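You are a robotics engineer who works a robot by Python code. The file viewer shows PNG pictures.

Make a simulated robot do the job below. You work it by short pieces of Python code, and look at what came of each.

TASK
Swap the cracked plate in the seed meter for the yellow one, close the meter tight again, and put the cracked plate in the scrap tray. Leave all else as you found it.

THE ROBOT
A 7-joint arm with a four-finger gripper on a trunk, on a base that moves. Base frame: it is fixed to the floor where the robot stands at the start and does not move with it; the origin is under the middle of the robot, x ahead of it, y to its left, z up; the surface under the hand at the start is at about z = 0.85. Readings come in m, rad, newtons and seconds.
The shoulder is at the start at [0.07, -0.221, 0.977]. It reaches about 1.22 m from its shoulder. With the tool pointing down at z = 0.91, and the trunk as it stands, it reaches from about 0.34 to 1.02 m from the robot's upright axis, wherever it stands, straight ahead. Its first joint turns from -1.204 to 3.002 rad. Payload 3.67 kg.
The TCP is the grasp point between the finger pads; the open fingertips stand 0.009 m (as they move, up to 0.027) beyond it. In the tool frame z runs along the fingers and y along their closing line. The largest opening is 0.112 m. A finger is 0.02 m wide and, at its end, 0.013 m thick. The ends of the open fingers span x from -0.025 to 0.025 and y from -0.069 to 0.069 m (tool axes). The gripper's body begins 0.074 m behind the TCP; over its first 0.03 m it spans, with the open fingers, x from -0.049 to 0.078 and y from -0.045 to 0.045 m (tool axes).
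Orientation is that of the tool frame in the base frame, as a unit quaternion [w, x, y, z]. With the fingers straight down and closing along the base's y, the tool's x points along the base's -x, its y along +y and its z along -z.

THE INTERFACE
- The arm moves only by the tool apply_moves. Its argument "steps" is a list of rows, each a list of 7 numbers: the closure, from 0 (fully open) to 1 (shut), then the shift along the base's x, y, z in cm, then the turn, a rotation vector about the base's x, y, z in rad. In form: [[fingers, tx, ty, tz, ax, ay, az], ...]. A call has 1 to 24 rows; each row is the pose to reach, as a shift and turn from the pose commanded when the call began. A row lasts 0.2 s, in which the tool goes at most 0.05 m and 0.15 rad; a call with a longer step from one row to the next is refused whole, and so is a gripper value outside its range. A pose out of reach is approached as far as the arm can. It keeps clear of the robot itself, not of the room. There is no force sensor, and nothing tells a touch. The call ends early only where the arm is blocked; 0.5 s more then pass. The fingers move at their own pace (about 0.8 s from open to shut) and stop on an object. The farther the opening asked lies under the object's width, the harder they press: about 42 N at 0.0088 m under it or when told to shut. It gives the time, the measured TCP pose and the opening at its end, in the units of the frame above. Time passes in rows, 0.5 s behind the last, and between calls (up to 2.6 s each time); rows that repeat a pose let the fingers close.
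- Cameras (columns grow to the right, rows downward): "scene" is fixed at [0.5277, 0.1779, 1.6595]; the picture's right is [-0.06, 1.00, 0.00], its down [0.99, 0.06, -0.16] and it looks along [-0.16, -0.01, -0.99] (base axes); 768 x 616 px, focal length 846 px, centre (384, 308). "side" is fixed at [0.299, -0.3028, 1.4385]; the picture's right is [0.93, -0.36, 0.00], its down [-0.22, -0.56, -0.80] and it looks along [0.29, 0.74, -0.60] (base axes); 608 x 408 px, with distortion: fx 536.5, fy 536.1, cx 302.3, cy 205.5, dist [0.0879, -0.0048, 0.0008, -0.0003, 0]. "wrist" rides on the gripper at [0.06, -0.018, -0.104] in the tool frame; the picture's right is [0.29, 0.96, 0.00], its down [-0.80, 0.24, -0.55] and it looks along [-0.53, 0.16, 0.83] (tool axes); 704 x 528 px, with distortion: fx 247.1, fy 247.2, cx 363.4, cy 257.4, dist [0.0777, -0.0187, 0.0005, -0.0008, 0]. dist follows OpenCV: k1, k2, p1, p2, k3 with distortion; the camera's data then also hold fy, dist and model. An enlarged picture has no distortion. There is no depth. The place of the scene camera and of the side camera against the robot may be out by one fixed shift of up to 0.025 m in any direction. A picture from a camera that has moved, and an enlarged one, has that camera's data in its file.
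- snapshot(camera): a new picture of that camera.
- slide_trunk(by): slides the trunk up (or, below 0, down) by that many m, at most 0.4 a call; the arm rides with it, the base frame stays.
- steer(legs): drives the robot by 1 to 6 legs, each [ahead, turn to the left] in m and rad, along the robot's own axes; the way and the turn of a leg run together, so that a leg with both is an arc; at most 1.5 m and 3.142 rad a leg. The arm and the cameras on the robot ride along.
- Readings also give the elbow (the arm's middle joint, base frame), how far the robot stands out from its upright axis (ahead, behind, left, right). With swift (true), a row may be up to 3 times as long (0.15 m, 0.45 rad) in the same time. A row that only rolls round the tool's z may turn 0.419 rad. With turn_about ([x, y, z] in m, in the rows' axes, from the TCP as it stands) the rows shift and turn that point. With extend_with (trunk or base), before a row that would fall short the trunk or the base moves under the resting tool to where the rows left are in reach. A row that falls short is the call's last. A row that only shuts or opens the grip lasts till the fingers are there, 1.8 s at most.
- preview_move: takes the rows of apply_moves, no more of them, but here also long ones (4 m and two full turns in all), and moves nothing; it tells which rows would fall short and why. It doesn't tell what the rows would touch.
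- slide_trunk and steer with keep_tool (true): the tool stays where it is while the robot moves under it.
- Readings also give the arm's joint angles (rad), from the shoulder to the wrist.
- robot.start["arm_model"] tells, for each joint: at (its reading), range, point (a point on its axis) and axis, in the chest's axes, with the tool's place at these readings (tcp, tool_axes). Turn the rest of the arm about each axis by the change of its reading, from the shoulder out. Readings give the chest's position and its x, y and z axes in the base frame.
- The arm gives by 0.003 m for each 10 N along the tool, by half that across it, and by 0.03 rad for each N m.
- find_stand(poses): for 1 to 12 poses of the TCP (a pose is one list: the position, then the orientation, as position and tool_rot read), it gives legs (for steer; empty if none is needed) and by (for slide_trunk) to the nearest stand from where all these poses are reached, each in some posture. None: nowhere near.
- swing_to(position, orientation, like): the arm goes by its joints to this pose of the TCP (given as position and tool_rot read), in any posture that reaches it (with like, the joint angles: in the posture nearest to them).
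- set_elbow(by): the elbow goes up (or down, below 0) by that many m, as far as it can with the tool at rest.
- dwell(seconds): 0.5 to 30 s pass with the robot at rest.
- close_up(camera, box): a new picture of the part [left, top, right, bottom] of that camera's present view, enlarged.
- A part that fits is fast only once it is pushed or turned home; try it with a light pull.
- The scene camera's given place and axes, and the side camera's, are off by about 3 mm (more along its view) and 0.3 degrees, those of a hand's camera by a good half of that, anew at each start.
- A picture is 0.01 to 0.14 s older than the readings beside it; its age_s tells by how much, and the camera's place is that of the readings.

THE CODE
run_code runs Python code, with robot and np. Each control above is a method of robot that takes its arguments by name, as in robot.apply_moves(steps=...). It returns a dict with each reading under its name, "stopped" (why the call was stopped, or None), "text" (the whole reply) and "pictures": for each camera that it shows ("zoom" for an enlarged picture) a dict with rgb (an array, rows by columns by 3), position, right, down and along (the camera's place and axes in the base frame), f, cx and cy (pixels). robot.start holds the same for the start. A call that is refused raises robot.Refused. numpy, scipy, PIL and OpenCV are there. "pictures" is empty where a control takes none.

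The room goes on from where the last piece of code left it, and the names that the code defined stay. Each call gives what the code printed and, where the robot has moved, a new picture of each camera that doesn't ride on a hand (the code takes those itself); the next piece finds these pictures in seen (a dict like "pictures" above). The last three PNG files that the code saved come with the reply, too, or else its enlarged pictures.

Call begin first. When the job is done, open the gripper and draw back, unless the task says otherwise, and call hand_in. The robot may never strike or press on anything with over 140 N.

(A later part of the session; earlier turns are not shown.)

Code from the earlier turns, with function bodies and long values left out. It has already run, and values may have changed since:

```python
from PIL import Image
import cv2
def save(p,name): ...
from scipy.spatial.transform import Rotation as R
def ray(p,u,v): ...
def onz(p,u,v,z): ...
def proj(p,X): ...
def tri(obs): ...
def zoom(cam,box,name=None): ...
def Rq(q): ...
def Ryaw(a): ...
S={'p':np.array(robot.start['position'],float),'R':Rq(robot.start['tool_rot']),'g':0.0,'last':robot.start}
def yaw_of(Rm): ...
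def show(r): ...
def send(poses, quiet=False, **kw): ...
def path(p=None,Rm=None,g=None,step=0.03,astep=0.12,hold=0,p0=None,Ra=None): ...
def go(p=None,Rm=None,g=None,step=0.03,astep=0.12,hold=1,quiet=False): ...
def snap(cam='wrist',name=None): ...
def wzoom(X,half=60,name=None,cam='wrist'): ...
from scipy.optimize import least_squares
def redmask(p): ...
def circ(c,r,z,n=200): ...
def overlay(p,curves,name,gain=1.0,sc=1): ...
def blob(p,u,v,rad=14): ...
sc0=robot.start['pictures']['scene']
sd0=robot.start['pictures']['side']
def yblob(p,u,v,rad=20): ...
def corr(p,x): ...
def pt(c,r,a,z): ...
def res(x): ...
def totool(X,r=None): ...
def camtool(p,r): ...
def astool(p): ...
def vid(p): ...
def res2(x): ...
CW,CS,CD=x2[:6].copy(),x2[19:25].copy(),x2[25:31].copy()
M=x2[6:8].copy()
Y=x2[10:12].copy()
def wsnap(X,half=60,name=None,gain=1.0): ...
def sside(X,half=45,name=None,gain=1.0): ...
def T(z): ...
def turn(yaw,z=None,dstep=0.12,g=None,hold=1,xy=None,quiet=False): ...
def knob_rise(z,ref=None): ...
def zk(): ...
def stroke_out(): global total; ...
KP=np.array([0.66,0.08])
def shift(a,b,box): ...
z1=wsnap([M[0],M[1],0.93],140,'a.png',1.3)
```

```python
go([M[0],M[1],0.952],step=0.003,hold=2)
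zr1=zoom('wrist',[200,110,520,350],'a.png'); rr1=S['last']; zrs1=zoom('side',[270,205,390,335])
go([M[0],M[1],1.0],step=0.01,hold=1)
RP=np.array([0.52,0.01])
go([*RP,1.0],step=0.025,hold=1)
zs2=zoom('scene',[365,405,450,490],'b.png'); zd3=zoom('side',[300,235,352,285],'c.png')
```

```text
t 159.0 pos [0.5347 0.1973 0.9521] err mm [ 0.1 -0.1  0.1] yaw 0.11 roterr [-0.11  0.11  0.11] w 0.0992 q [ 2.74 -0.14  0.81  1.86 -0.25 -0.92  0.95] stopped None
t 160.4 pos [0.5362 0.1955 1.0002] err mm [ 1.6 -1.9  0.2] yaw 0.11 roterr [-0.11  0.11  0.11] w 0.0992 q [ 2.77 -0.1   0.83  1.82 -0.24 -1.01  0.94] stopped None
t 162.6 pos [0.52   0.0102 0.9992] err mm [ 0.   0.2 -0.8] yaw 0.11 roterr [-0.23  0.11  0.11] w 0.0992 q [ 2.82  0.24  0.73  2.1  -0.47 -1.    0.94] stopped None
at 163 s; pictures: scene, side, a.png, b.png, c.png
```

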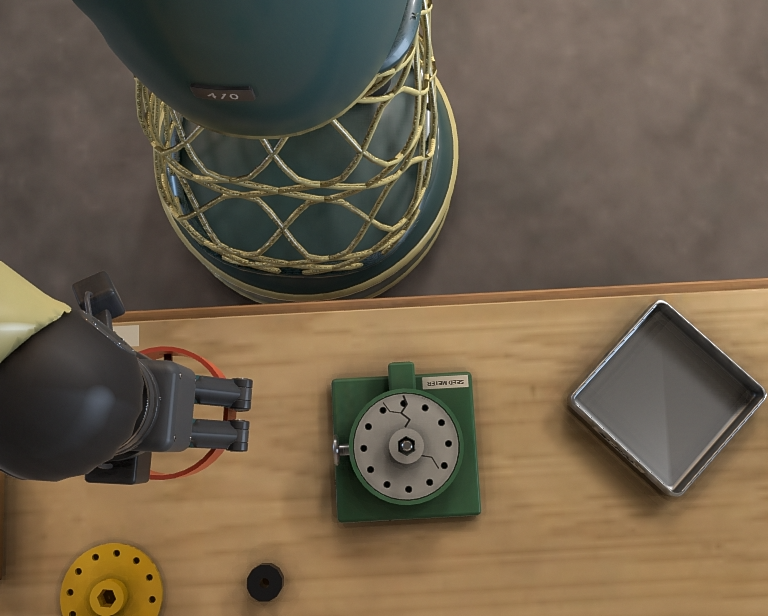

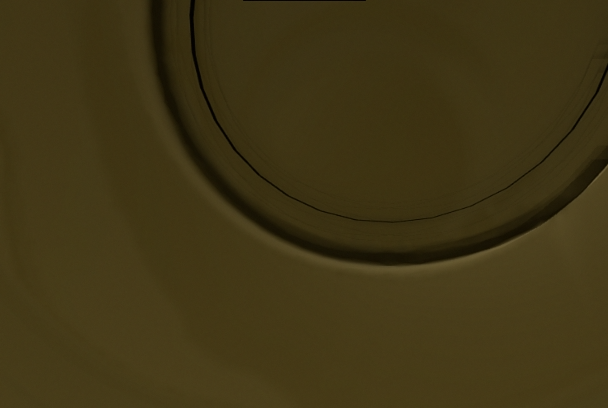

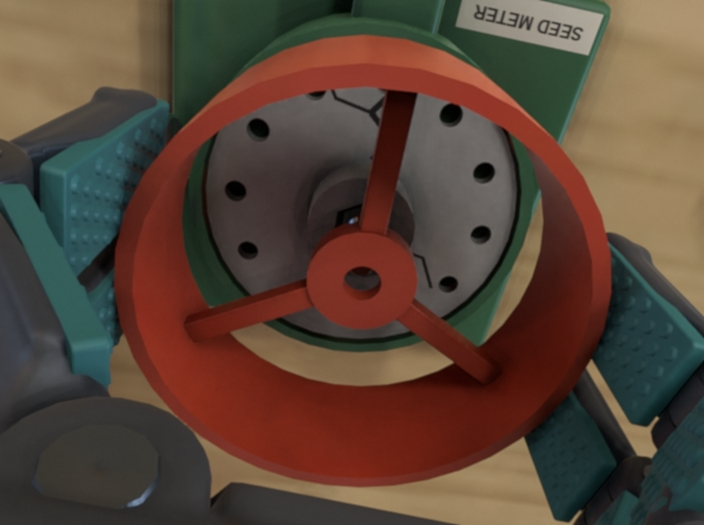

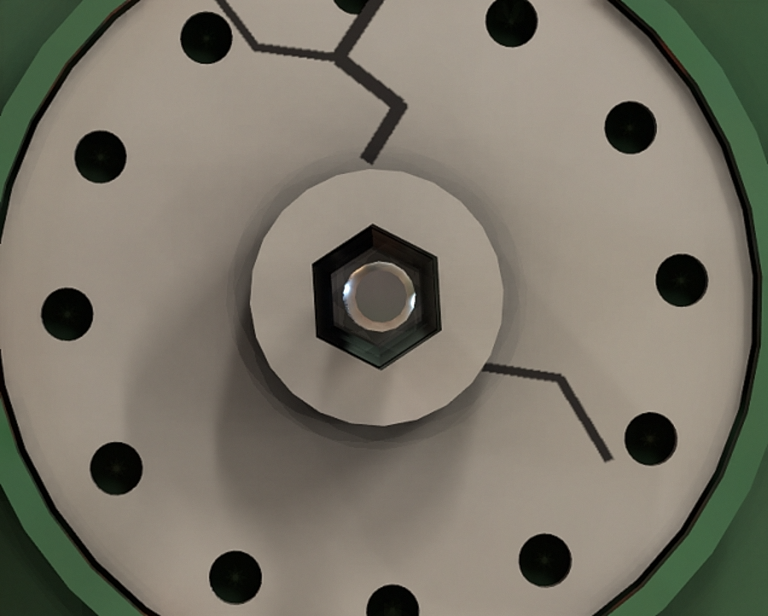

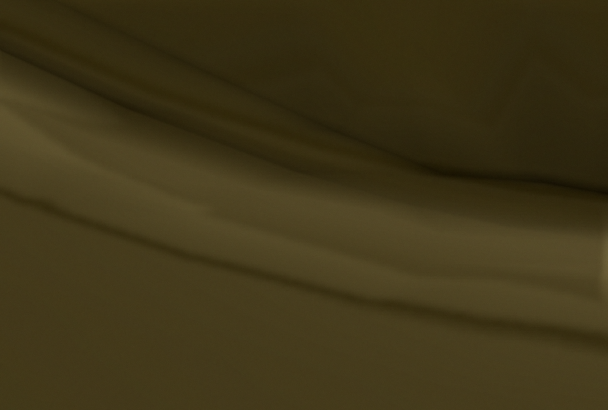

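```python
go([*RP,0.905],step=0.02,hold=0,quiet=True)
go([*RP,0.890],step=0.005,hold=2)
for z in [0.887,0.885,0.883,0.881,0.879]:
    r=go([*RP,z],step=0.001,hold=2)
    if r['position'][2]-z>0.0028: break
zr2=zoom('wrist',[200,110,520,350],'a.png')
```

```text
t 165.0 pos [0.5197 0.0092 0.8892] err mm [-0.3 -0.8 -0.8] yaw 0.11 roterr [-0.11  0.11  0.11] w 0.0992 q [ 2.71  0.15  0.66  2.19 -0.56 -0.77  1.  ] stopped None
t 166.1 pos [0.5211 0.0087 0.8875] err mm [ 1.1 -1.3  0.5] yaw 0.11 roterr [-0.23  0.11  0.11] w 0.0992 q [ 2.71  0.15  0.66  2.19 -0.56 -0.77  1.  ] stopped None
t 167.0 pos [0.5212 0.009  0.8851] err mm [ 1.2 -1.   0.1] yaw 0.11 roterr [-0.23  0.11  0.11] w 0.0992 q [ 2.71  0.15  0.66  2.19 -0.56 -0.76  1.  ] stopped None
t 167.9 pos [0.5205 0.0088 0.8847] err mm [ 0.5 -1.2  1.7] yaw 0.11 roterr [-0.11  0.11  0.11] w 0.0992 q [ 2.71  0.15  0.66  2.19 -0.56 -0.76  1.  ] stopped None
t 168.8 pos [0.5206 0.0088 0.8847] err mm [ 0.6 -1.2  3.7] yaw 0.11 roterr [-0.11  0.    0.11] w 0.0992 q [ 2.71  0.15  0.66  2.19 -0.56 -0.76  1.  ] stopped None
at 169 s; pictures: scene, side, a.png
```

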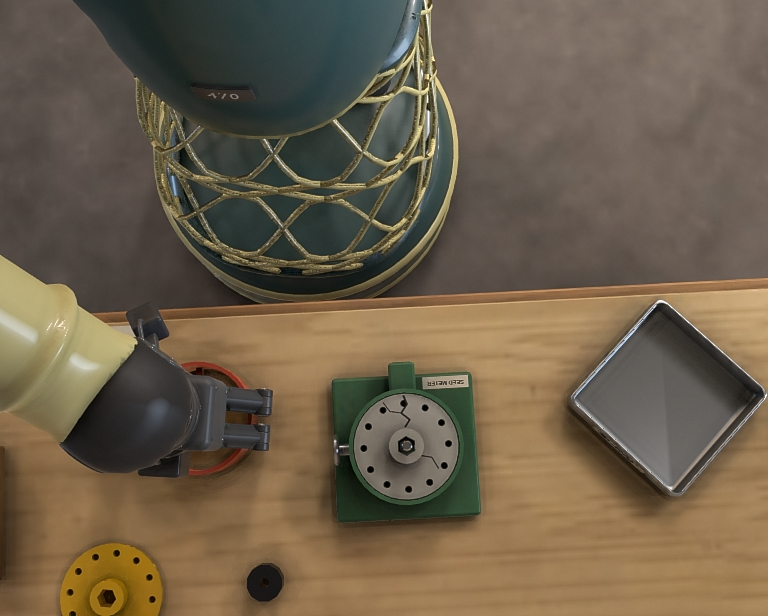

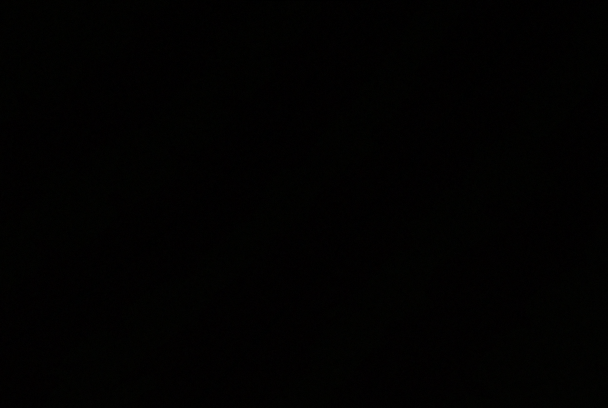

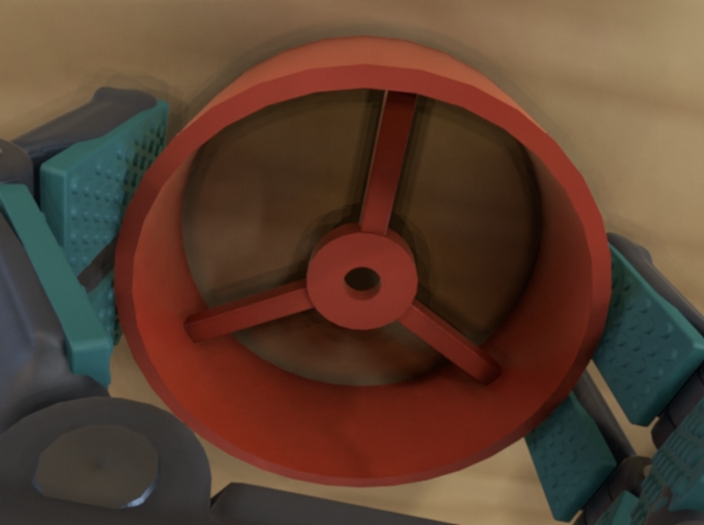

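```python
go([*RP,0.884],step=0.002,hold=1,quiet=True)
go(g=0.0,hold=2)
zr3=zoom('wrist',[200,110,520,350])
go([*RP,0.92],step=0.008,hold=0,quiet=True); go([*RP,1.0],hold=0,quiet=True)
go([M[0],M[1],1.0],g=0.6,hold=1)
r=robot.set_elbow(by=0.05); S['last']=r
go([M[0],M[1],0.95],step=0.015,hold=2)
z1=wsnap([M[0],M[1],0.91],90,'a.png',1.2); r1=S['last']
go([M[0],M[1],0.930],step=0.005,hold=2)
z2=sside([M[0],M[1],0.91],45,'b.png',1.3)
zo0=zoom('wrist',[260,140,480,305],'c.png')
```

```text
t 170.5 pos [0.5204 0.0088 0.8844] err mm [ 0.4 -1.2  0.4] yaw -0.0 roterr [0. 0. 0.] w 0.1117 q [ 2.71  0.15  0.66  2.2  -0.56 -0.76  1.  ] stopped None
t 175.0 pos [0.5359 0.1977 0.9985] err mm [ 1.3  0.3 -1.5] yaw -0.0 roterr [0. 0. 0.] w 0.0448 q [ 2.71 -0.05  0.89  1.82 -0.36 -1.03  1.05] stopped None
t 177.3 pos [0.5356 0.1951 0.9498] err mm [ 1.  -2.3 -0.2] yaw -0.0 roterr [0. 0. 0.] w 0.0448 q [ 2.73 -0.13  0.82  1.87 -0.27 -0.92  0.97] stopped None
t 178.6 pos [0.5344 0.1954 0.9309] err mm [-0.2 -2.   0.9] yaw -0.0 roterr [0. 0. 0.] w 0.0448 q [ 2.71 -0.14  0.8   1.88 -0.28 -0.88  0.97] stopped None
at 179 s; pictures: scene, side, a.png, b.png, c.png
```

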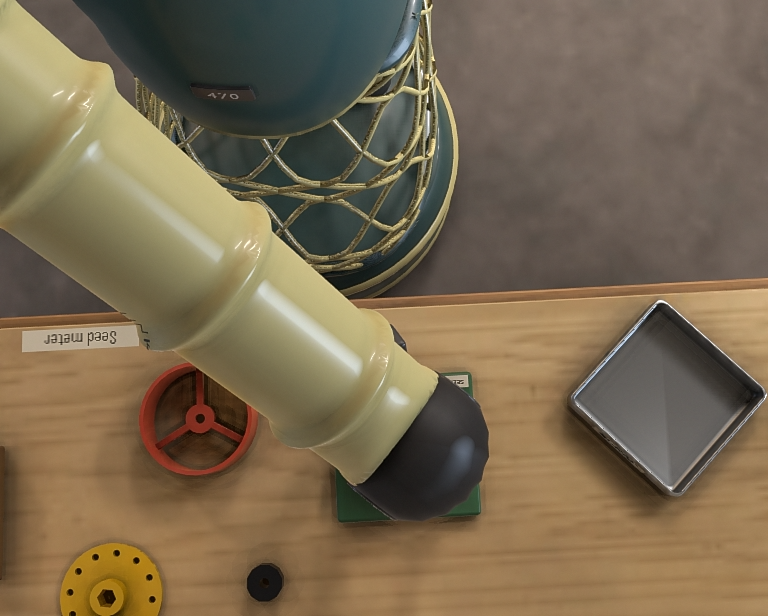

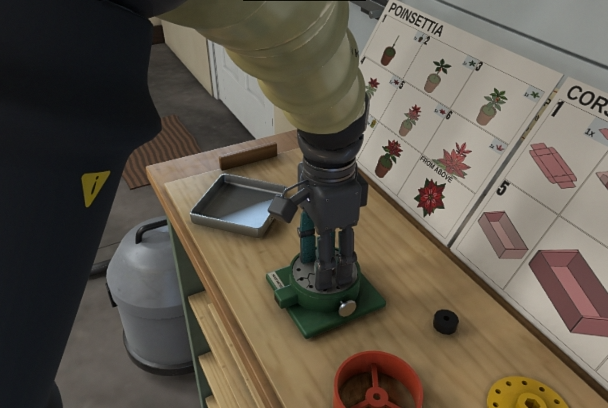

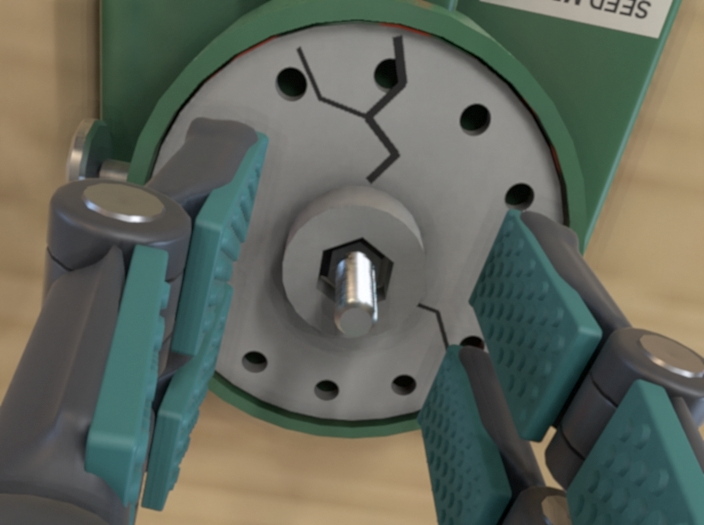

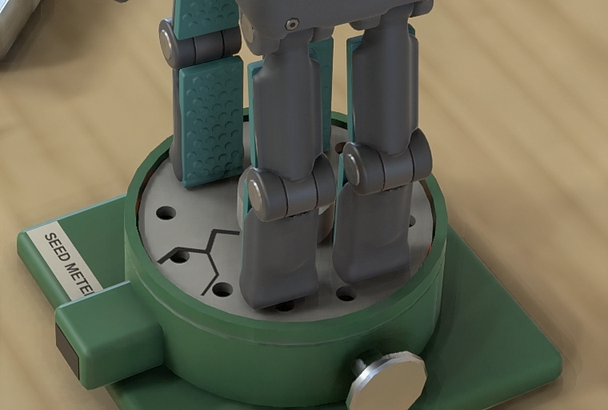

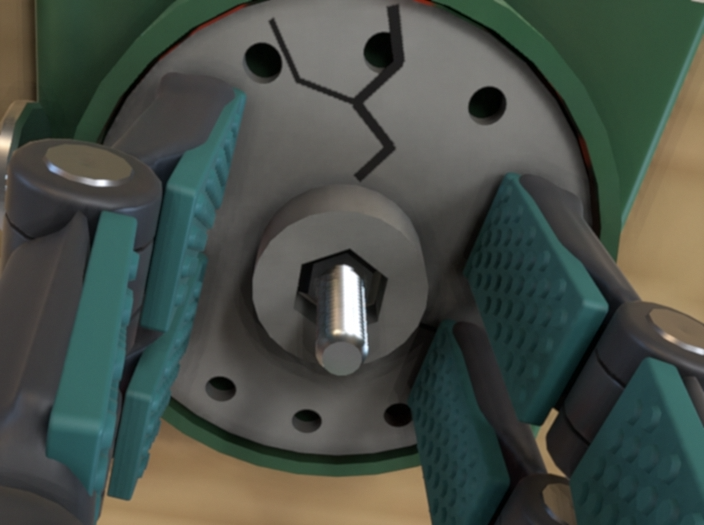

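```python
go([M[0],M[1],0.929],step=0.005,hold=1,quiet=True)
go(g=1.0,hold=2)
zo1=zoom('wrist',[220,110,520,335],'a.png'); ro1=S['last']
r=go([M[0],M[1],0.934],step=0.001,hold=2)
if r['position'][2]>0.9315:
    go([M[0],M[1],0.945],step=0.002,hold=2)
    zo2=zoom('wrist',[220,110,520,335],'c.png'); ro2=S['last']
z2=sside([M[0],M[1],0.91],45,'b.png',1.3)
```

```text
t 180.3 pos [0.5345 0.1966 0.9318] err mm [-0.1 -0.8  2.8] yaw -0.0 roterr [0.11 0.   0.  ] w 0.0261 q [ 2.71 -0.14  0.8   1.88 -0.28 -0.88  0.97] stopped None
t 181.8 pos [0.5347 0.1967 0.9336] err mm [ 0.1 -0.7 -0.4] yaw -0.0 roterr [0. 0. 0.] w 0.0261 q [ 2.72 -0.14  0.81  1.88 -0.27 -0.88  0.97] stopped None
t 183.5 pos [0.5352 0.1974 0.9444] err mm [ 0.6  0.  -0.6] yaw -0.0 roterr [0. 0. 0.] w 0.0261 q [ 2.72 -0.13  0.81  1.87 -0.27 -0.9   0.97] stopped None
at 184 s; pictures: scene, side, a.png, c.png, b.png
```

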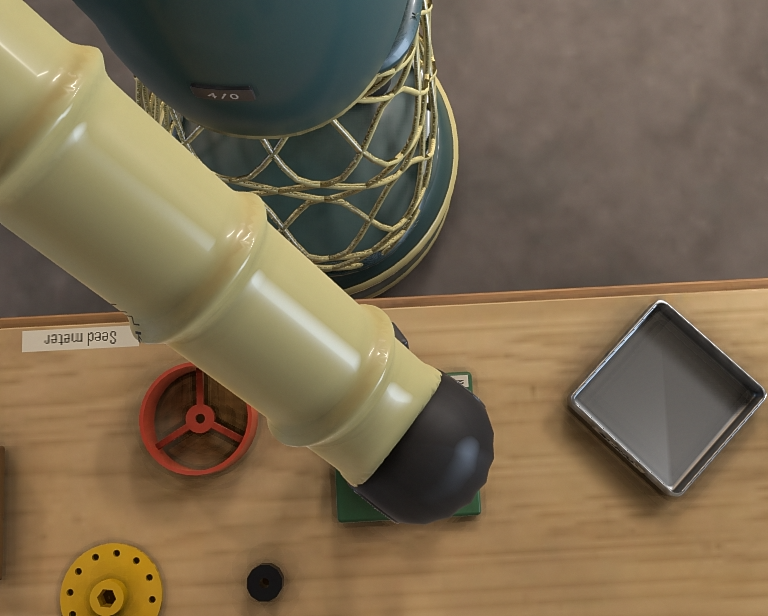

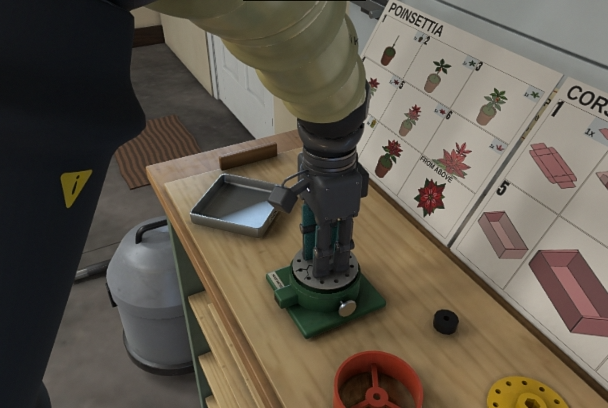

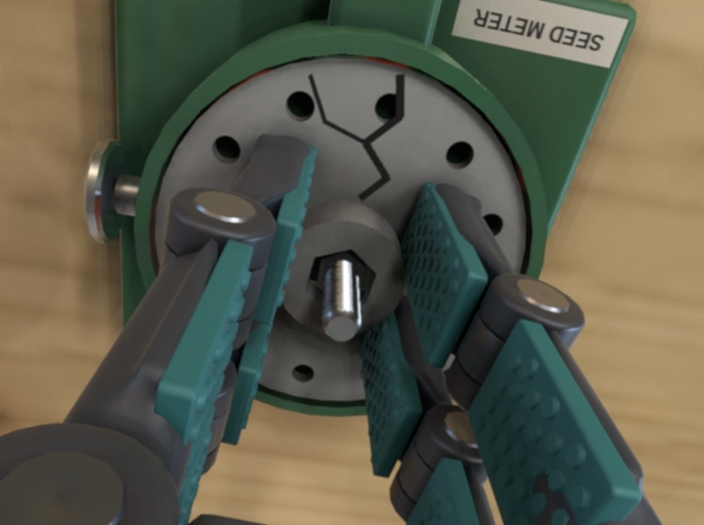

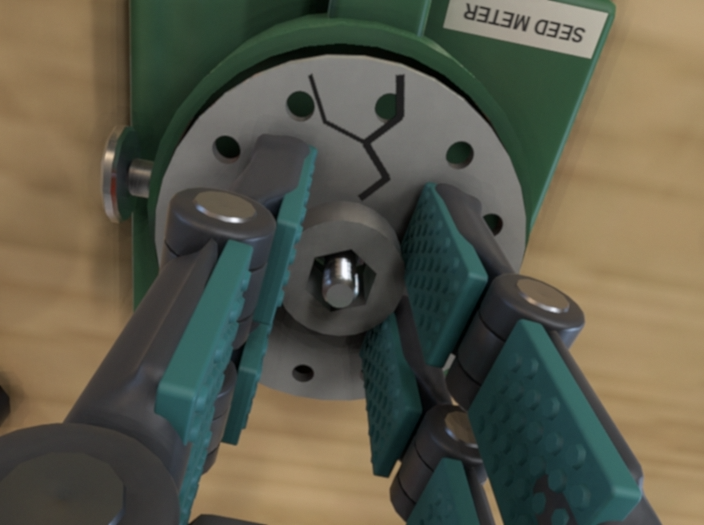

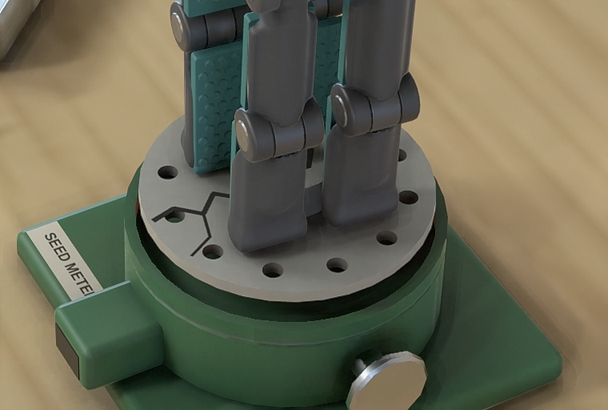

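```python
go([M[0],M[1],0.975],step=0.005,hold=2)
zo3=zoom('wrist',[220,110,520,335]); ro3=S['last']
go([M[0],M[1],1.01],step=0.02,hold=1)
cs_=corr(sc0,CS); cd_=corr(sd0,CD)
cor=[tri([(cs_,*a),(cd_,*b)]) for a,b in [((660,299),(190,212)),((766,392),(222,173)),((675,497),(288,186)),((569,402),(260,229))]]
for c in cor: print(c)
TR=np.mean([c[0] for c in cor],0); print(TR)
go([TR[0],TR[1],1.0],step=0.025,hold=2)
print(S['last']['text'])
zt=snap('wrist','a.png'); zd4=zoom('side',[285,235,365,305],'b.png'); zs3=zoom('scene',[345,385,470,510],'c.png')
```

```text
t 185.2 pos [0.535  0.1964 0.9753] err mm [ 0.4 -1.   0.3] yaw -0.0 roterr [0. 0. 0.] w 0.0261 q [ 2.74 -0.11  0.83  1.84 -0.27 -0.96  0.97] stopped None
t 186.2 pos [0.5357 0.1983 1.0096] err mm [ 1.1  0.9 -0.4] yaw -0.0 roterr [0. 0. 0.] w 0.0261 q [ 2.77 -0.09  0.84  1.81 -0.25 -1.03  0.96] stopped None
(array([0.3878, 0.4257, 0.8803]), array([0.0005, 0.0005]))
(array([0.4679, 0.5233, 0.8787]), array([0.0001, 0.0001]))
(array([0.5668, 0.4397, 0.8793]), array([0.0005, 0.0005]))
(array([0.4858, 0.3448, 0.8765]), array([0.0012, 0.0012]))
[0.4771 0.4334 0.8787]
t 190.4 pos [0.4775 0.4317 1.0011] err mm [ 0.4 -1.7  1.1] yaw -0.0 roterr [0. 0. 0.] w 0.0261 q [ 2.3  -0.28  1.4   1.41 -0.8  -1.36  1.55] stopped None
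t: 190.4
position: [0.4775, 0.4317, 1.0011]
tool_rot: [0.0, 0.0, 1.0, 0.0]
width: 0.0261
joint angles: [2.297, -0.283, 1.398, 1.414, -0.805, -1.361, 1.552]
elbow: [0.4394, -0.0425, 1.2998]
joints allow a turn about the tool's z of: [0.349, -4.712]
trunk travel left (down, up): [-0.425, 0.415]
robot x, y, heading: [-0.0054, 0.0019, 0.0]
stands out: [0.547, 0.28, 0.475, 0.305]
chest position: [0.0007, -0.0001, 0.9765]
chest axes: [[1.0, -0.0001, -0.0003], [0.0001, 1.0, 0.0004], [0.0003, -0.0004, 1.0]]
at 190 s; pictures: scene, side, a.png, b.png, c.png
```

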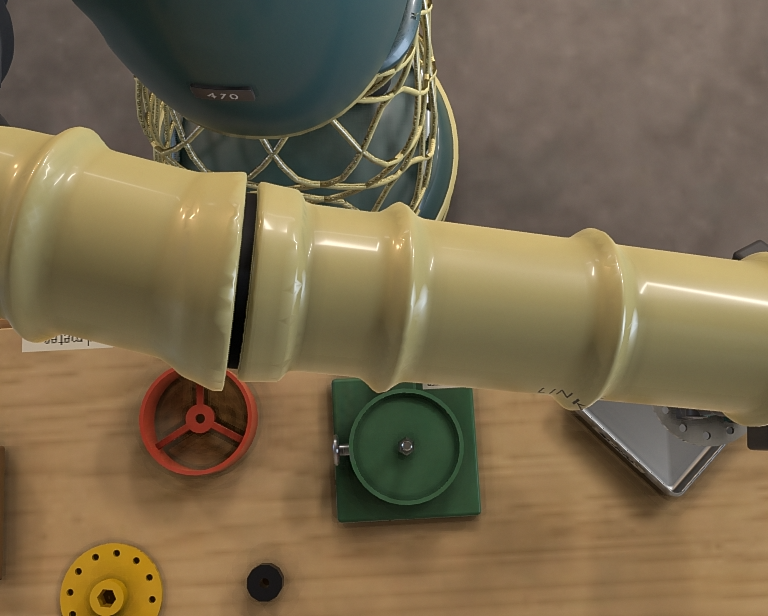

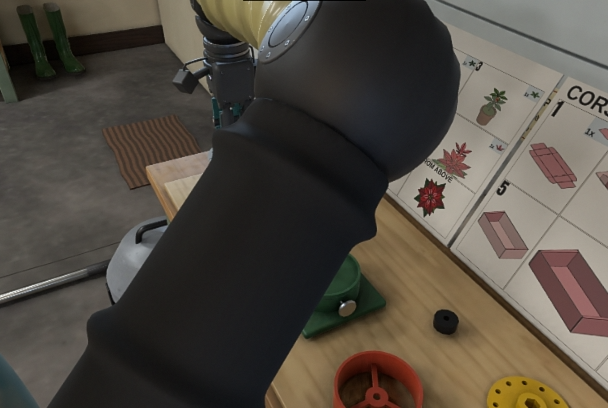

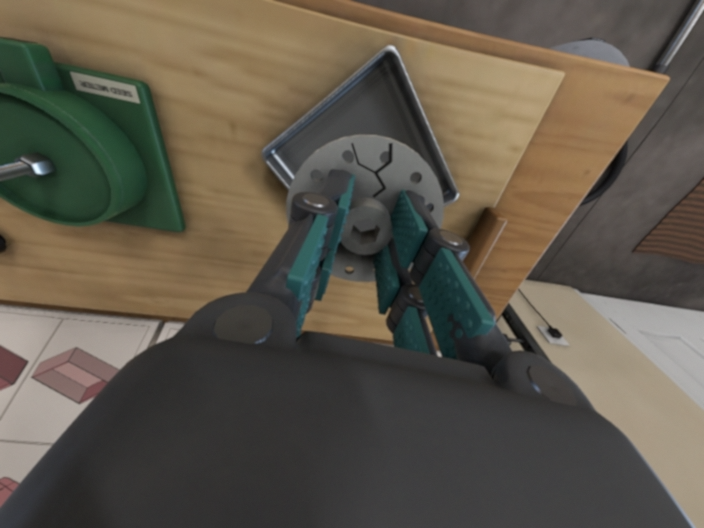

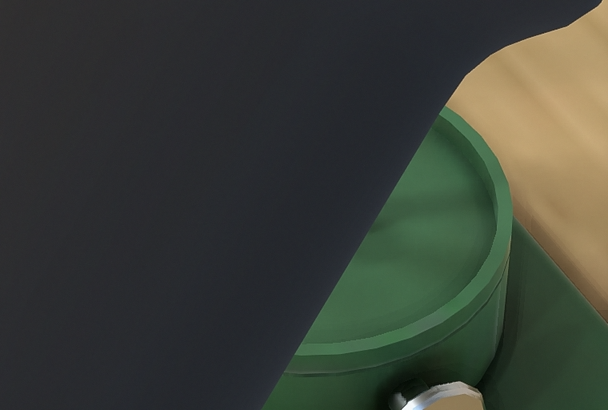

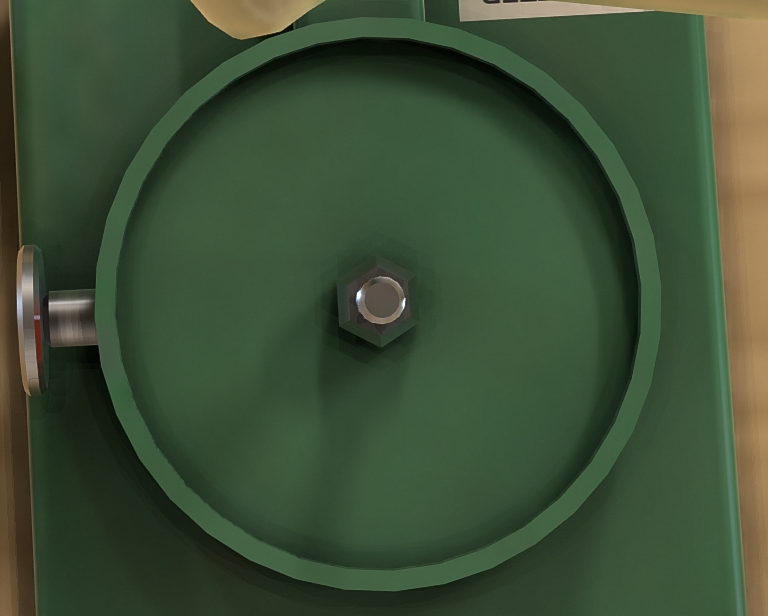

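```python
TP=TR[:2]
go([*TP,0.925],step=0.02,hold=2)
zt=wsnap([*TP,0.87],130,'a.png')
r=go([*TP,0.900],step=0.005,hold=2)
for z in [0.897,0.895,0.893,0.891,0.889,0.887]:
    if r['position'][2]-S['p'][2]>0.003: break
    r=go([*TP,z],step=0.001,hold=2)
zt=wsnap([*TP,0.87],150,'b.png')
```

```text
t 191.6 pos [0.4784 0.4326 0.9256] err mm [ 1.3 -0.8  0.6] yaw -0.0 roterr [0. 0. 0.] w 0.0261 q [ 2.24 -0.3   1.34  1.48 -0.86 -1.26  1.58] stopped None
t 193.1 pos [0.4777 0.4329 0.9003] err mm [ 0.6 -0.5  0.3] yaw -0.0 roterr [0. 0. 0.] w 0.0261 q [ 2.22 -0.31  1.31  1.49 -0.88 -1.23  1.6 ] stopped None
t 194.2 pos [0.4783 0.4339 0.8957] err mm [ 1.2  0.5 -1.3] yaw -0.0 roterr [0. 0. 0.] w 0.0261 q [ 2.22 -0.32  1.31  1.49 -0.88 -1.22  1.6 ] stopped None
t 195.1 pos [0.4762 0.4322 0.8956] err mm [-0.9 -1.2  0.6] yaw -0.0 roterr [0. 0. 0.] w 0.0261 q [ 2.22 -0.32  1.31  1.5  -0.88 -1.22  1.6 ] stopped None
t 196.0 pos [0.4763 0.4322 0.8956] err mm [-0.8 -1.2  2.6] yaw -0.0 roterr [0.11 0.   0.  ] w 0.0261 q [ 2.22 -0.32  1.31  1.5  -0.88 -1.22  1.6 ] stopped None
t 196.9 pos [0.4763 0.4322 0.8956] err mm [-0.8 -1.2  4.6] yaw -0.0 roterr [0.11 0.   0.  ] w 0.0261 q [ 2.22 -0.32  1.31  1.5  -0.88 -1.22  1.6 ] stopped None
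at 197 s; pictures: scene, side, a.png, b.png
```

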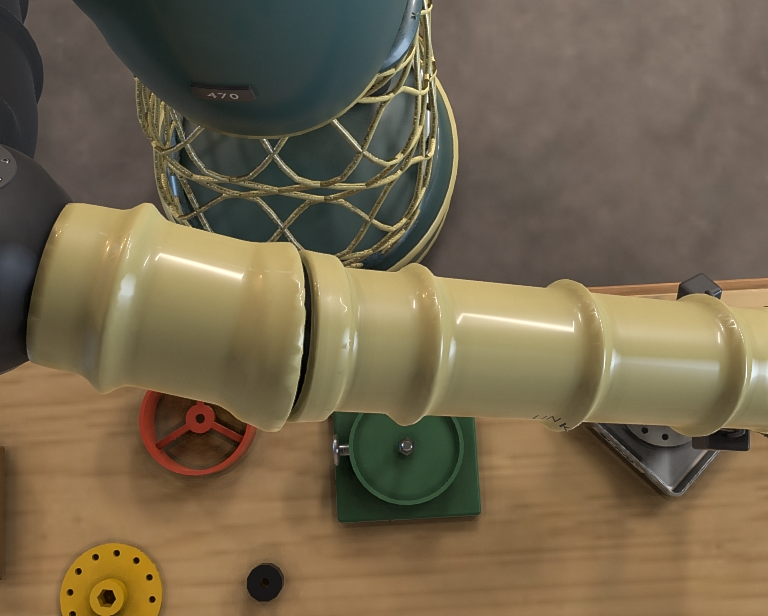

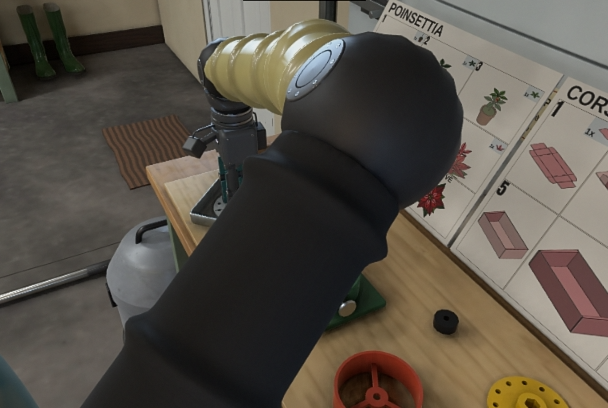

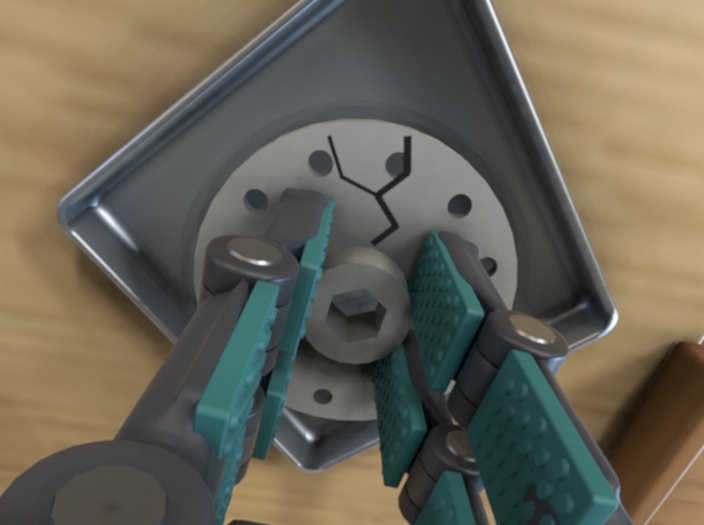

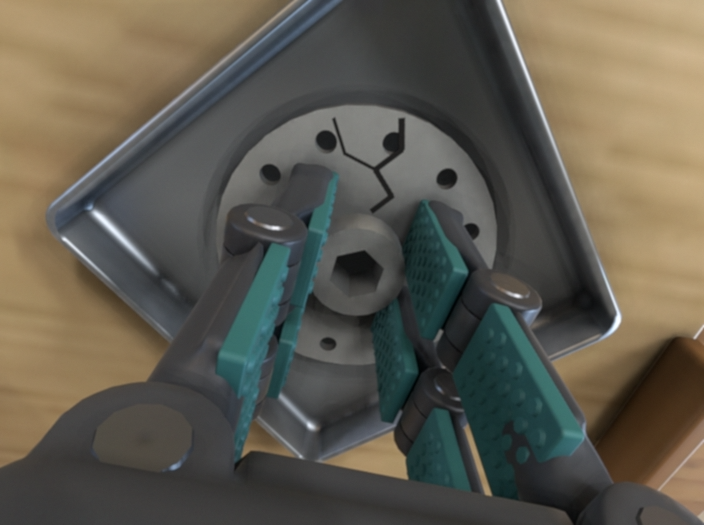

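```python
go([*TP,0.8945],step=0.002,hold=1,quiet=True)
go(g=0.6,hold=2)
go([*TP,0.93],step=0.008,hold=0,quiet=True); go([*TP,1.02],hold=0,quiet=True)
go([M[0],M[1],1.02],hold=0,quiet=True)
go([M[0],M[1],0.975],step=0.02,hold=2)
zsh=wsnap([M[0],M[1],0.91],40,'a.png',1.4); rsh=S['last']
go([M[0],M[1],1.02],hold=0,quiet=True)
go([*Y,1.0],Ryaw(np.radians(23.3)),hold=0,quiet=True); S['yaw']=23.3
go([*Y,0.92],step=0.02,hold=2)
zy0=zoom('wrist',[220,110,520,335],'b.png'); ry0=S['last']
zs4=zoom('scene',[385,425,427,467],'c.png')
```

```text
t 198.6 pos [0.4776 0.4334 0.895 ] err mm [0.5 0.  0.5] yaw -0.0 roterr [0. 0. 0.] w 0.0445 q [ 2.22 -0.32  1.31  1.49 -0.88 -1.22  1.6 ] stopped None
t 204.5 pos [0.5336 0.1958 0.9763] err mm [-1.  -1.6  1.3] yaw -0.11 roterr [ 0.11  0.   -0.11] w 0.0445 q [ 2.28  0.16  1.3   1.85 -0.92 -1.29  1.5 ] stopped None
t 209.3 pos [ 0.6804 -0.0589  0.9213] err mm [-0.5 -0.8  1.3] yaw 23.18 roterr [ 0.2   0.16 -0.12] w 0.0445 q [ 2.12  0.59  1.22  1.87 -1.15 -1.42  0.75] stopped None
at 209 s; pictures: scene, side, a.png, b.png, c.png
```

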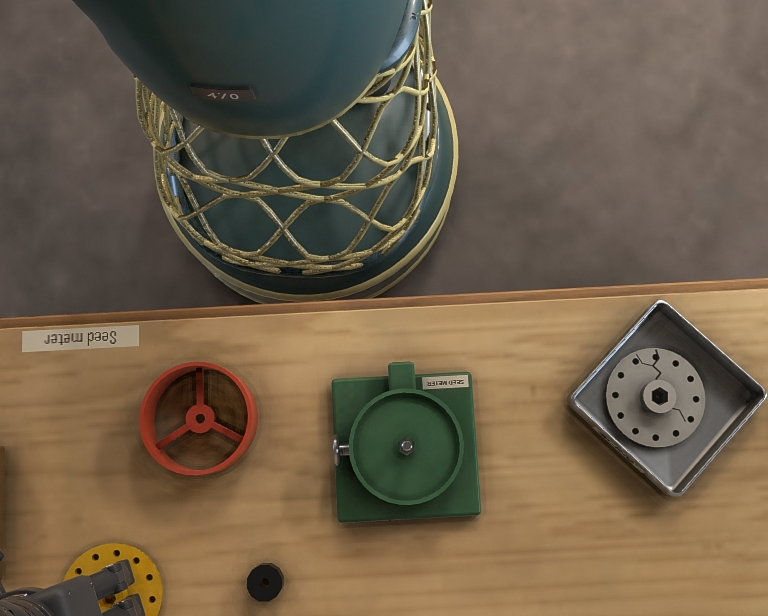

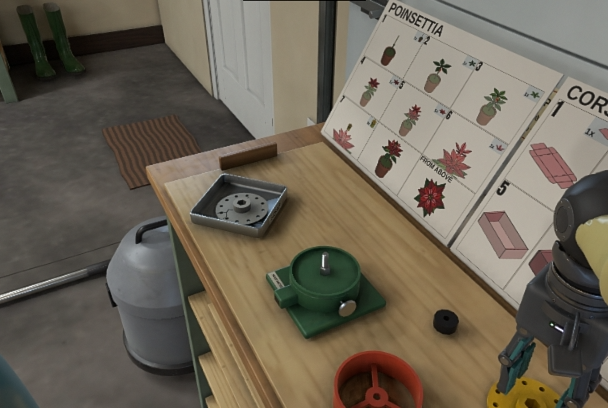

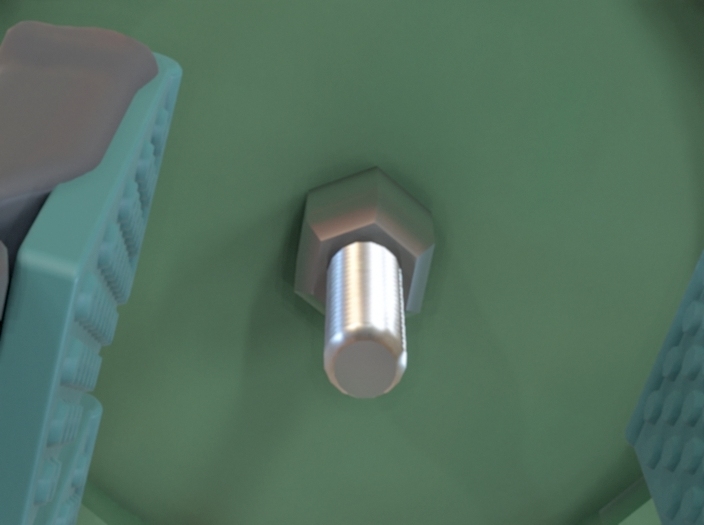

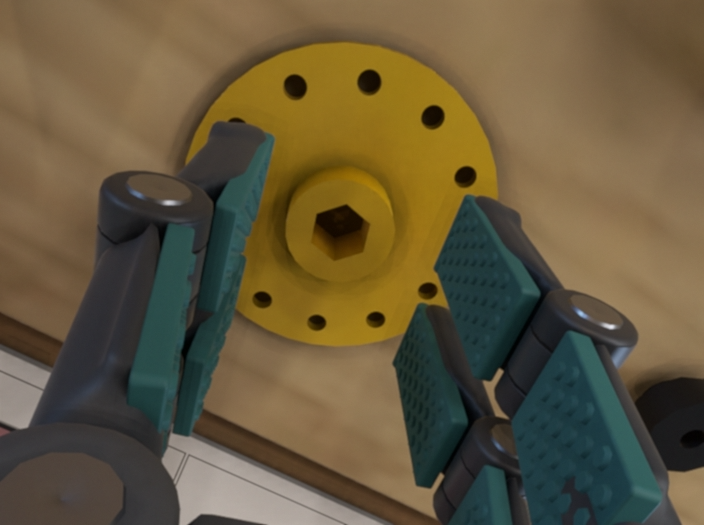

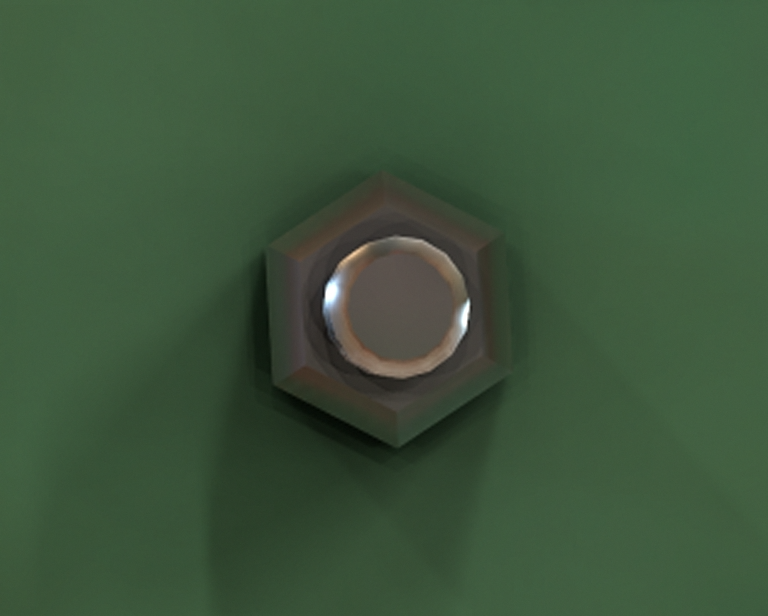

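```python
def fitplate(z,holes,hexv,tilt=False,fn=None):
    c=T(z)
    pts=[(fn or yblob)(z,*uv,rad=19) for uv in holes]
    def model(x,kind,i):
        r,h=(0.03726,0) if kind=='h' else (0.0085,-0.0124)
        a=x[3]+i*(np.pi/6 if kind=='h' else np.pi/3)
        v=np.array([r*np.cos(a),r*np.sin(a),h])
        if tilt: v=R.from_rotvec([x[4],x[5],0]).apply(v)
        return x[:3]+v
    best=None
    for z0 in np.arange(0.02,0.08,0.01):
        Xh=np.array([onz(c,*uv,z0-0.0124) for uv in hexv]); X=np.array([onz(c,*uv,z0) for uv in pts])
        cc=np.array([0,0,z0]); cc[:2]=np.linalg.lstsq(np.c_[2*X[:,:2],np.ones(len(X))],(X[:,:2]**2).sum(1),rcond=None)[0][:2]
        ah=np.arctan2(Xh[:,1]-cc[1],Xh[:,0]-cc[0]); a=np.arctan2(X[:,1]-cc[1],X[:,0]-cc[0])
        ph=np.angle(np.exp(6j*ah).mean())/6
        ih=np.round((ah-ph)/(np.pi/3)); ii=np.round((a-ph)/(np.pi/6))
        def rs(x): return np.r_[np.ravel([proj(c,model(x,'h',i))[0]-uv for i,uv in zip(ii,pts)]),np.ravel([proj(c,model(x,'x',i))[0]-uv for i,uv in zip(ih,hexv)])*0.6,x[4:]*(1 if tilt else 1e4)]
        f=least_squares(rs,np.r_[cc,ph,0,0],x_scale=1e-3)
        if best is None or f.cost<best.cost: best=f
    x=best.x; print('plate in tool mm',x[:3]*1000,'hex deg',np.degrees(x[3]),'tilt',np.degrees(x[4:]),'rms',np.sqrt(np.mean(best.fun**2)))
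    return x
xy0=fitplate(zy0,[(295,86),(369,82),(433,117),(465,176),(375,319),(316,322),(262,299)],[(347,204),(369,224),(363,251),(333,261),(311,241),(317,213)],tilt=True)
def gblob(p,u,v,rad=19): return blob(p,u,v,rad)
xo1=fitplate(zo2,[(227,147),(460,155),(300,105),(302,373)],[(348,249),(376,272),(369,302),(309,290),(316,259)],fn=gblob)
```

```text
plate in tool mm [-1.3147  0.2585 58.9998] hex deg -5.059473154376867 tilt [ 0.2073 -0.1753] rms 0.24503179761009392
plate in tool mm [-0.5974  0.2736 29.4666] hex deg -0.42090636546192506 tilt [0. 0.] rms 0.989474579736205
at 209 s; pictures: none, as the robot has not moved
```

```python
YP=Y+[0.0006,0.0003]
go([*YP,0.905],Ryaw(np.radians(28.3)),step=0.008,hold=1); S['yaw']=28.3
go([*YP,0.8905],step=0.004,hold=2)
go(g=1.0,hold=2)
go([*YP,0.91],step=0.004,hold=0,quiet=True)
go([*YP,1.0],step=0.02,hold=1)
zy1=zoom('wrist',[220,110,520,335],'a.png'); ry1=S['last']
```

```text
t 210.1 pos [ 0.6816 -0.0595  0.9048] err mm [ 0.1 -1.7 -0.2] yaw 28.24 roterr [ 0.06  0.25 -0.06] w 0.0445 q [ 2.1   0.59  1.21  1.88 -1.17 -1.4   0.68] stopped None
t 211.4 pos [ 0.6814 -0.0592  0.8904] err mm [-0.1 -1.4 -0.1] yaw 28.13 roterr [ 0.08  0.14 -0.17] w 0.0445 q [ 2.08  0.59  1.21  1.88 -1.19 -1.39  0.69] stopped None
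t 212.4 pos [ 0.6822 -0.0572  0.891 ] err mm [0.7 0.6 0.5] yaw 28.13 roterr [-0.03  0.11 -0.17] w 0.026 q [ 2.08  0.59  1.21  1.88 -1.18 -1.39  0.69] stopped None
t 215.4 pos [ 0.6794 -0.0581  1.0005] err mm [-2.1 -0.3  0.5] yaw 28.13 roterr [-0.03  0.11 -0.17] w 0.026 q [ 2.18  0.59  1.28  1.81 -1.07 -1.52  0.64] stopped None
at 215 s; pictures: scene, side, a.png
```

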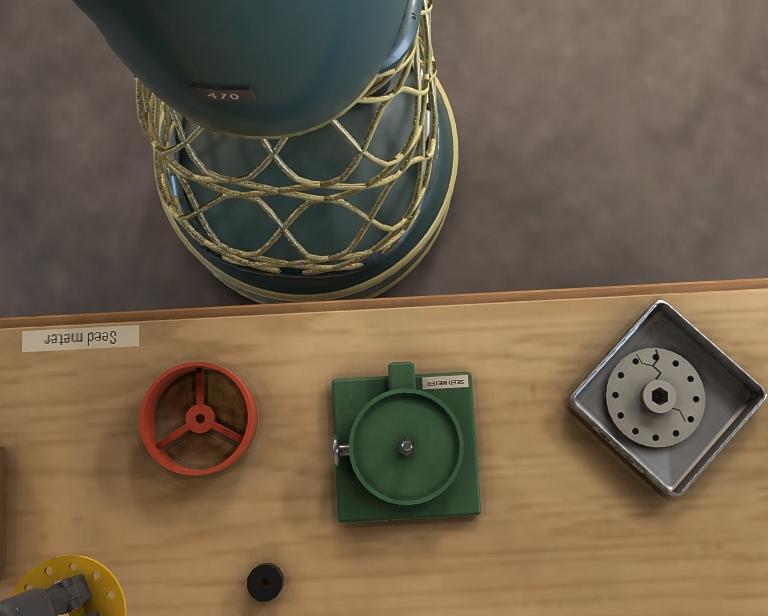

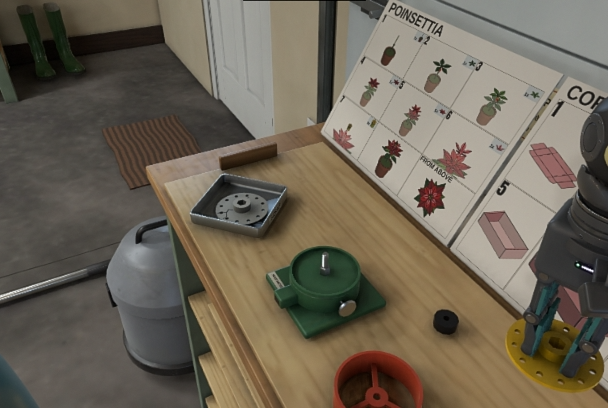

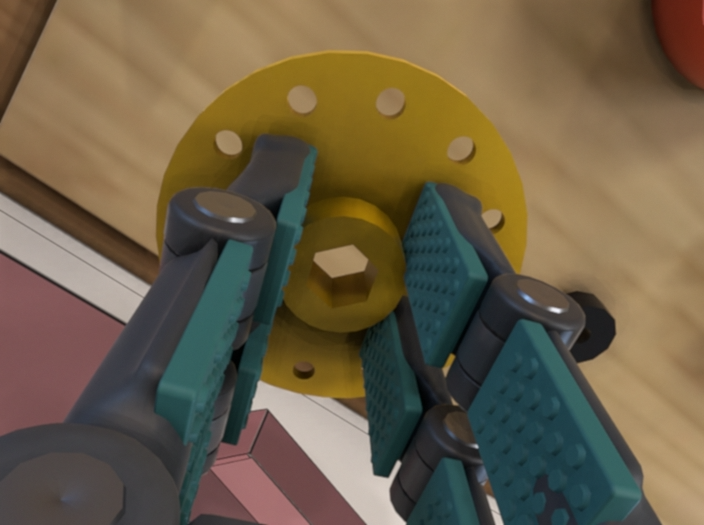

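```python
idb=lambda p,u,v,rad=0:(u,v)
xy1=fitplate(zy1,[(228.5,143),(302,100),(390.5,103),(461,149),(303.5,370)],[(350,244),(378,267),(369,299),(333,307),(309,285),(316,252)],fn=idb)
YAWI=6.2+np.degrees(xy1[3]); print(YAWI)
go([M[0],M[1],1.0],Ryaw(np.radians(YAWI)),step=0.025,hold=1); S['yaw']=YAWI
r=robot.set_elbow(by=0.2); S['last']=r; show(r)
go([M[0],M[1],0.975],step=0.008,hold=2)
zy2=zoom('wrist',[220,110,520,335],'a.png'); ry2=S['last']
save(zo3,'b.png')
z2=sside([M[0],M[1],0.92],45,'c.png',1.3)
```

```text
plate in tool mm [ 0.3831  0.2031 29.7639] hex deg -0.3822078959015852 tilt [0. 0.] rms 0.7171085967213164
5.817792104098415
t 218.3 pos [0.5369 0.1963 1.0007] err mm [ 2.3 -1.1  0.7] yaw 5.62 roterr [-0.12  0.11 -0.2 ] w 0.026 q [ 2.28  0.16  1.34  1.82 -0.9  -1.34  1.39] stopped None
t 220.5 pos [0.5369 0.1962 1.0008] err mm [ 2.3 -1.2  0.8] yaw 5.73 roterr [-0.11 -0.01 -0.09] w 0.026 q [ 2.81 -0.14  0.78  1.82 -0.16 -1.    0.78] stopped None
t 221.8 pos [0.5331 0.1962 0.9761] err mm [-1.5 -1.2  1.1] yaw 5.73 roterr [-0.11 -0.01 -0.09] w 0.026 q [ 2.77 -0.13  0.81  1.84 -0.22 -0.96  0.83] stopped None
at 222 s; pictures: scene, side, a.png, b.png, c.png
```

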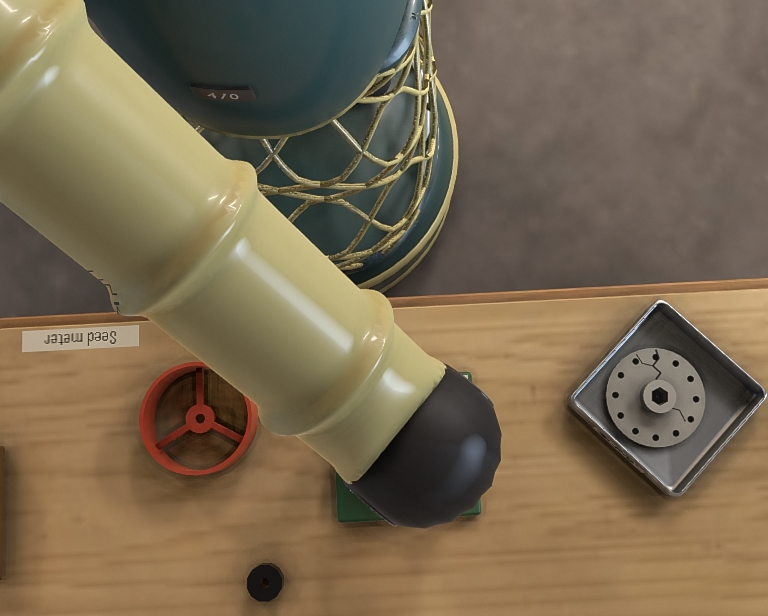

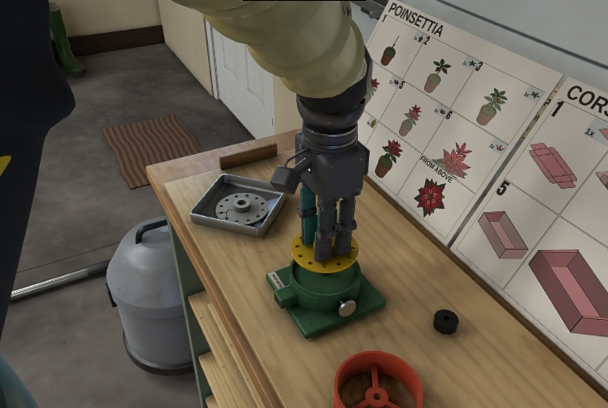

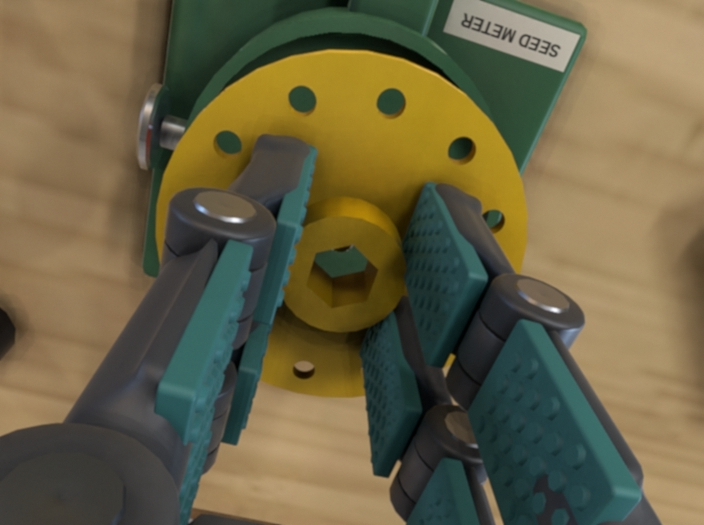

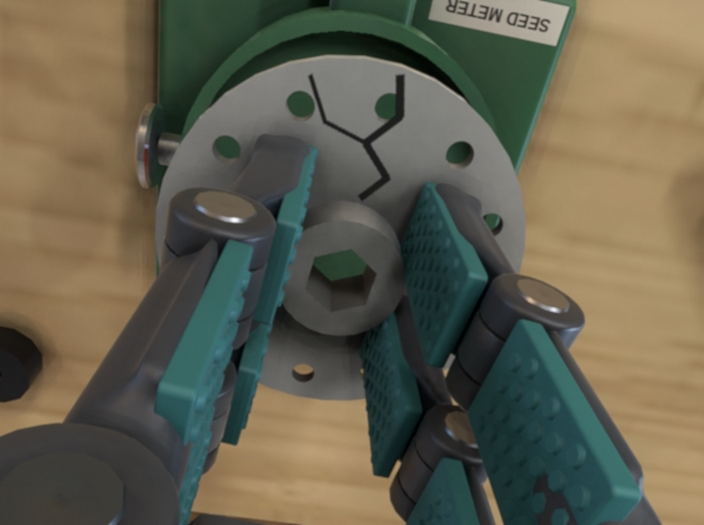

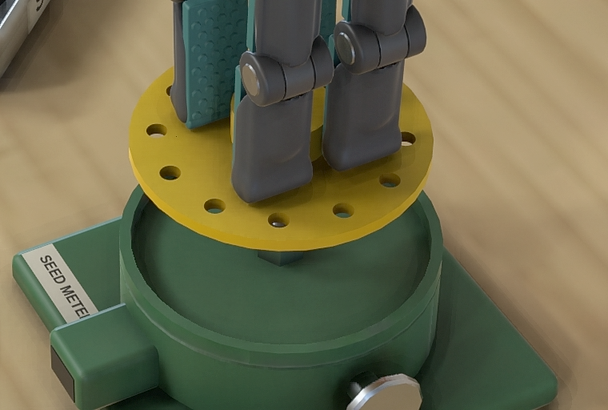

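```python
IP=M+[0.001,0.0]
go([*IP,0.945],step=0.004,hold=2)
zy3=zoom('wrist',[220,110,520,335]); ry3=S['last']
def crop(z,box,sc=3,gain=1.3):
    im=np.clip(255*(z['rgb']/255.)**(1/gain),0,255).astype(np.uint8)[box[1]:box[3],box[0]:box[2]]
    return cv2.resize(im,None,fx=sc,fy=sc,interpolation=cv2.INTER_CUBIC)
Image.fromarray(np.hstack([crop(zy3,[270,200,420,350],4),crop(zo2,[270,200,420,350],4)])).save('a.png')
z2=sside([M[0],M[1],0.91],45,'c.png',1.3)
```

```text
t 223.9 pos [0.5353 0.1971 0.9455] err mm [-0.3 -0.3  0.5] yaw 5.73 roterr [-0.11 -0.01 -0.09] w 0.026 q [ 2.74 -0.15  0.79  1.87 -0.23 -0.9   0.83] stopped None
at 224 s; pictures: scene, side, a.png, c.png
```

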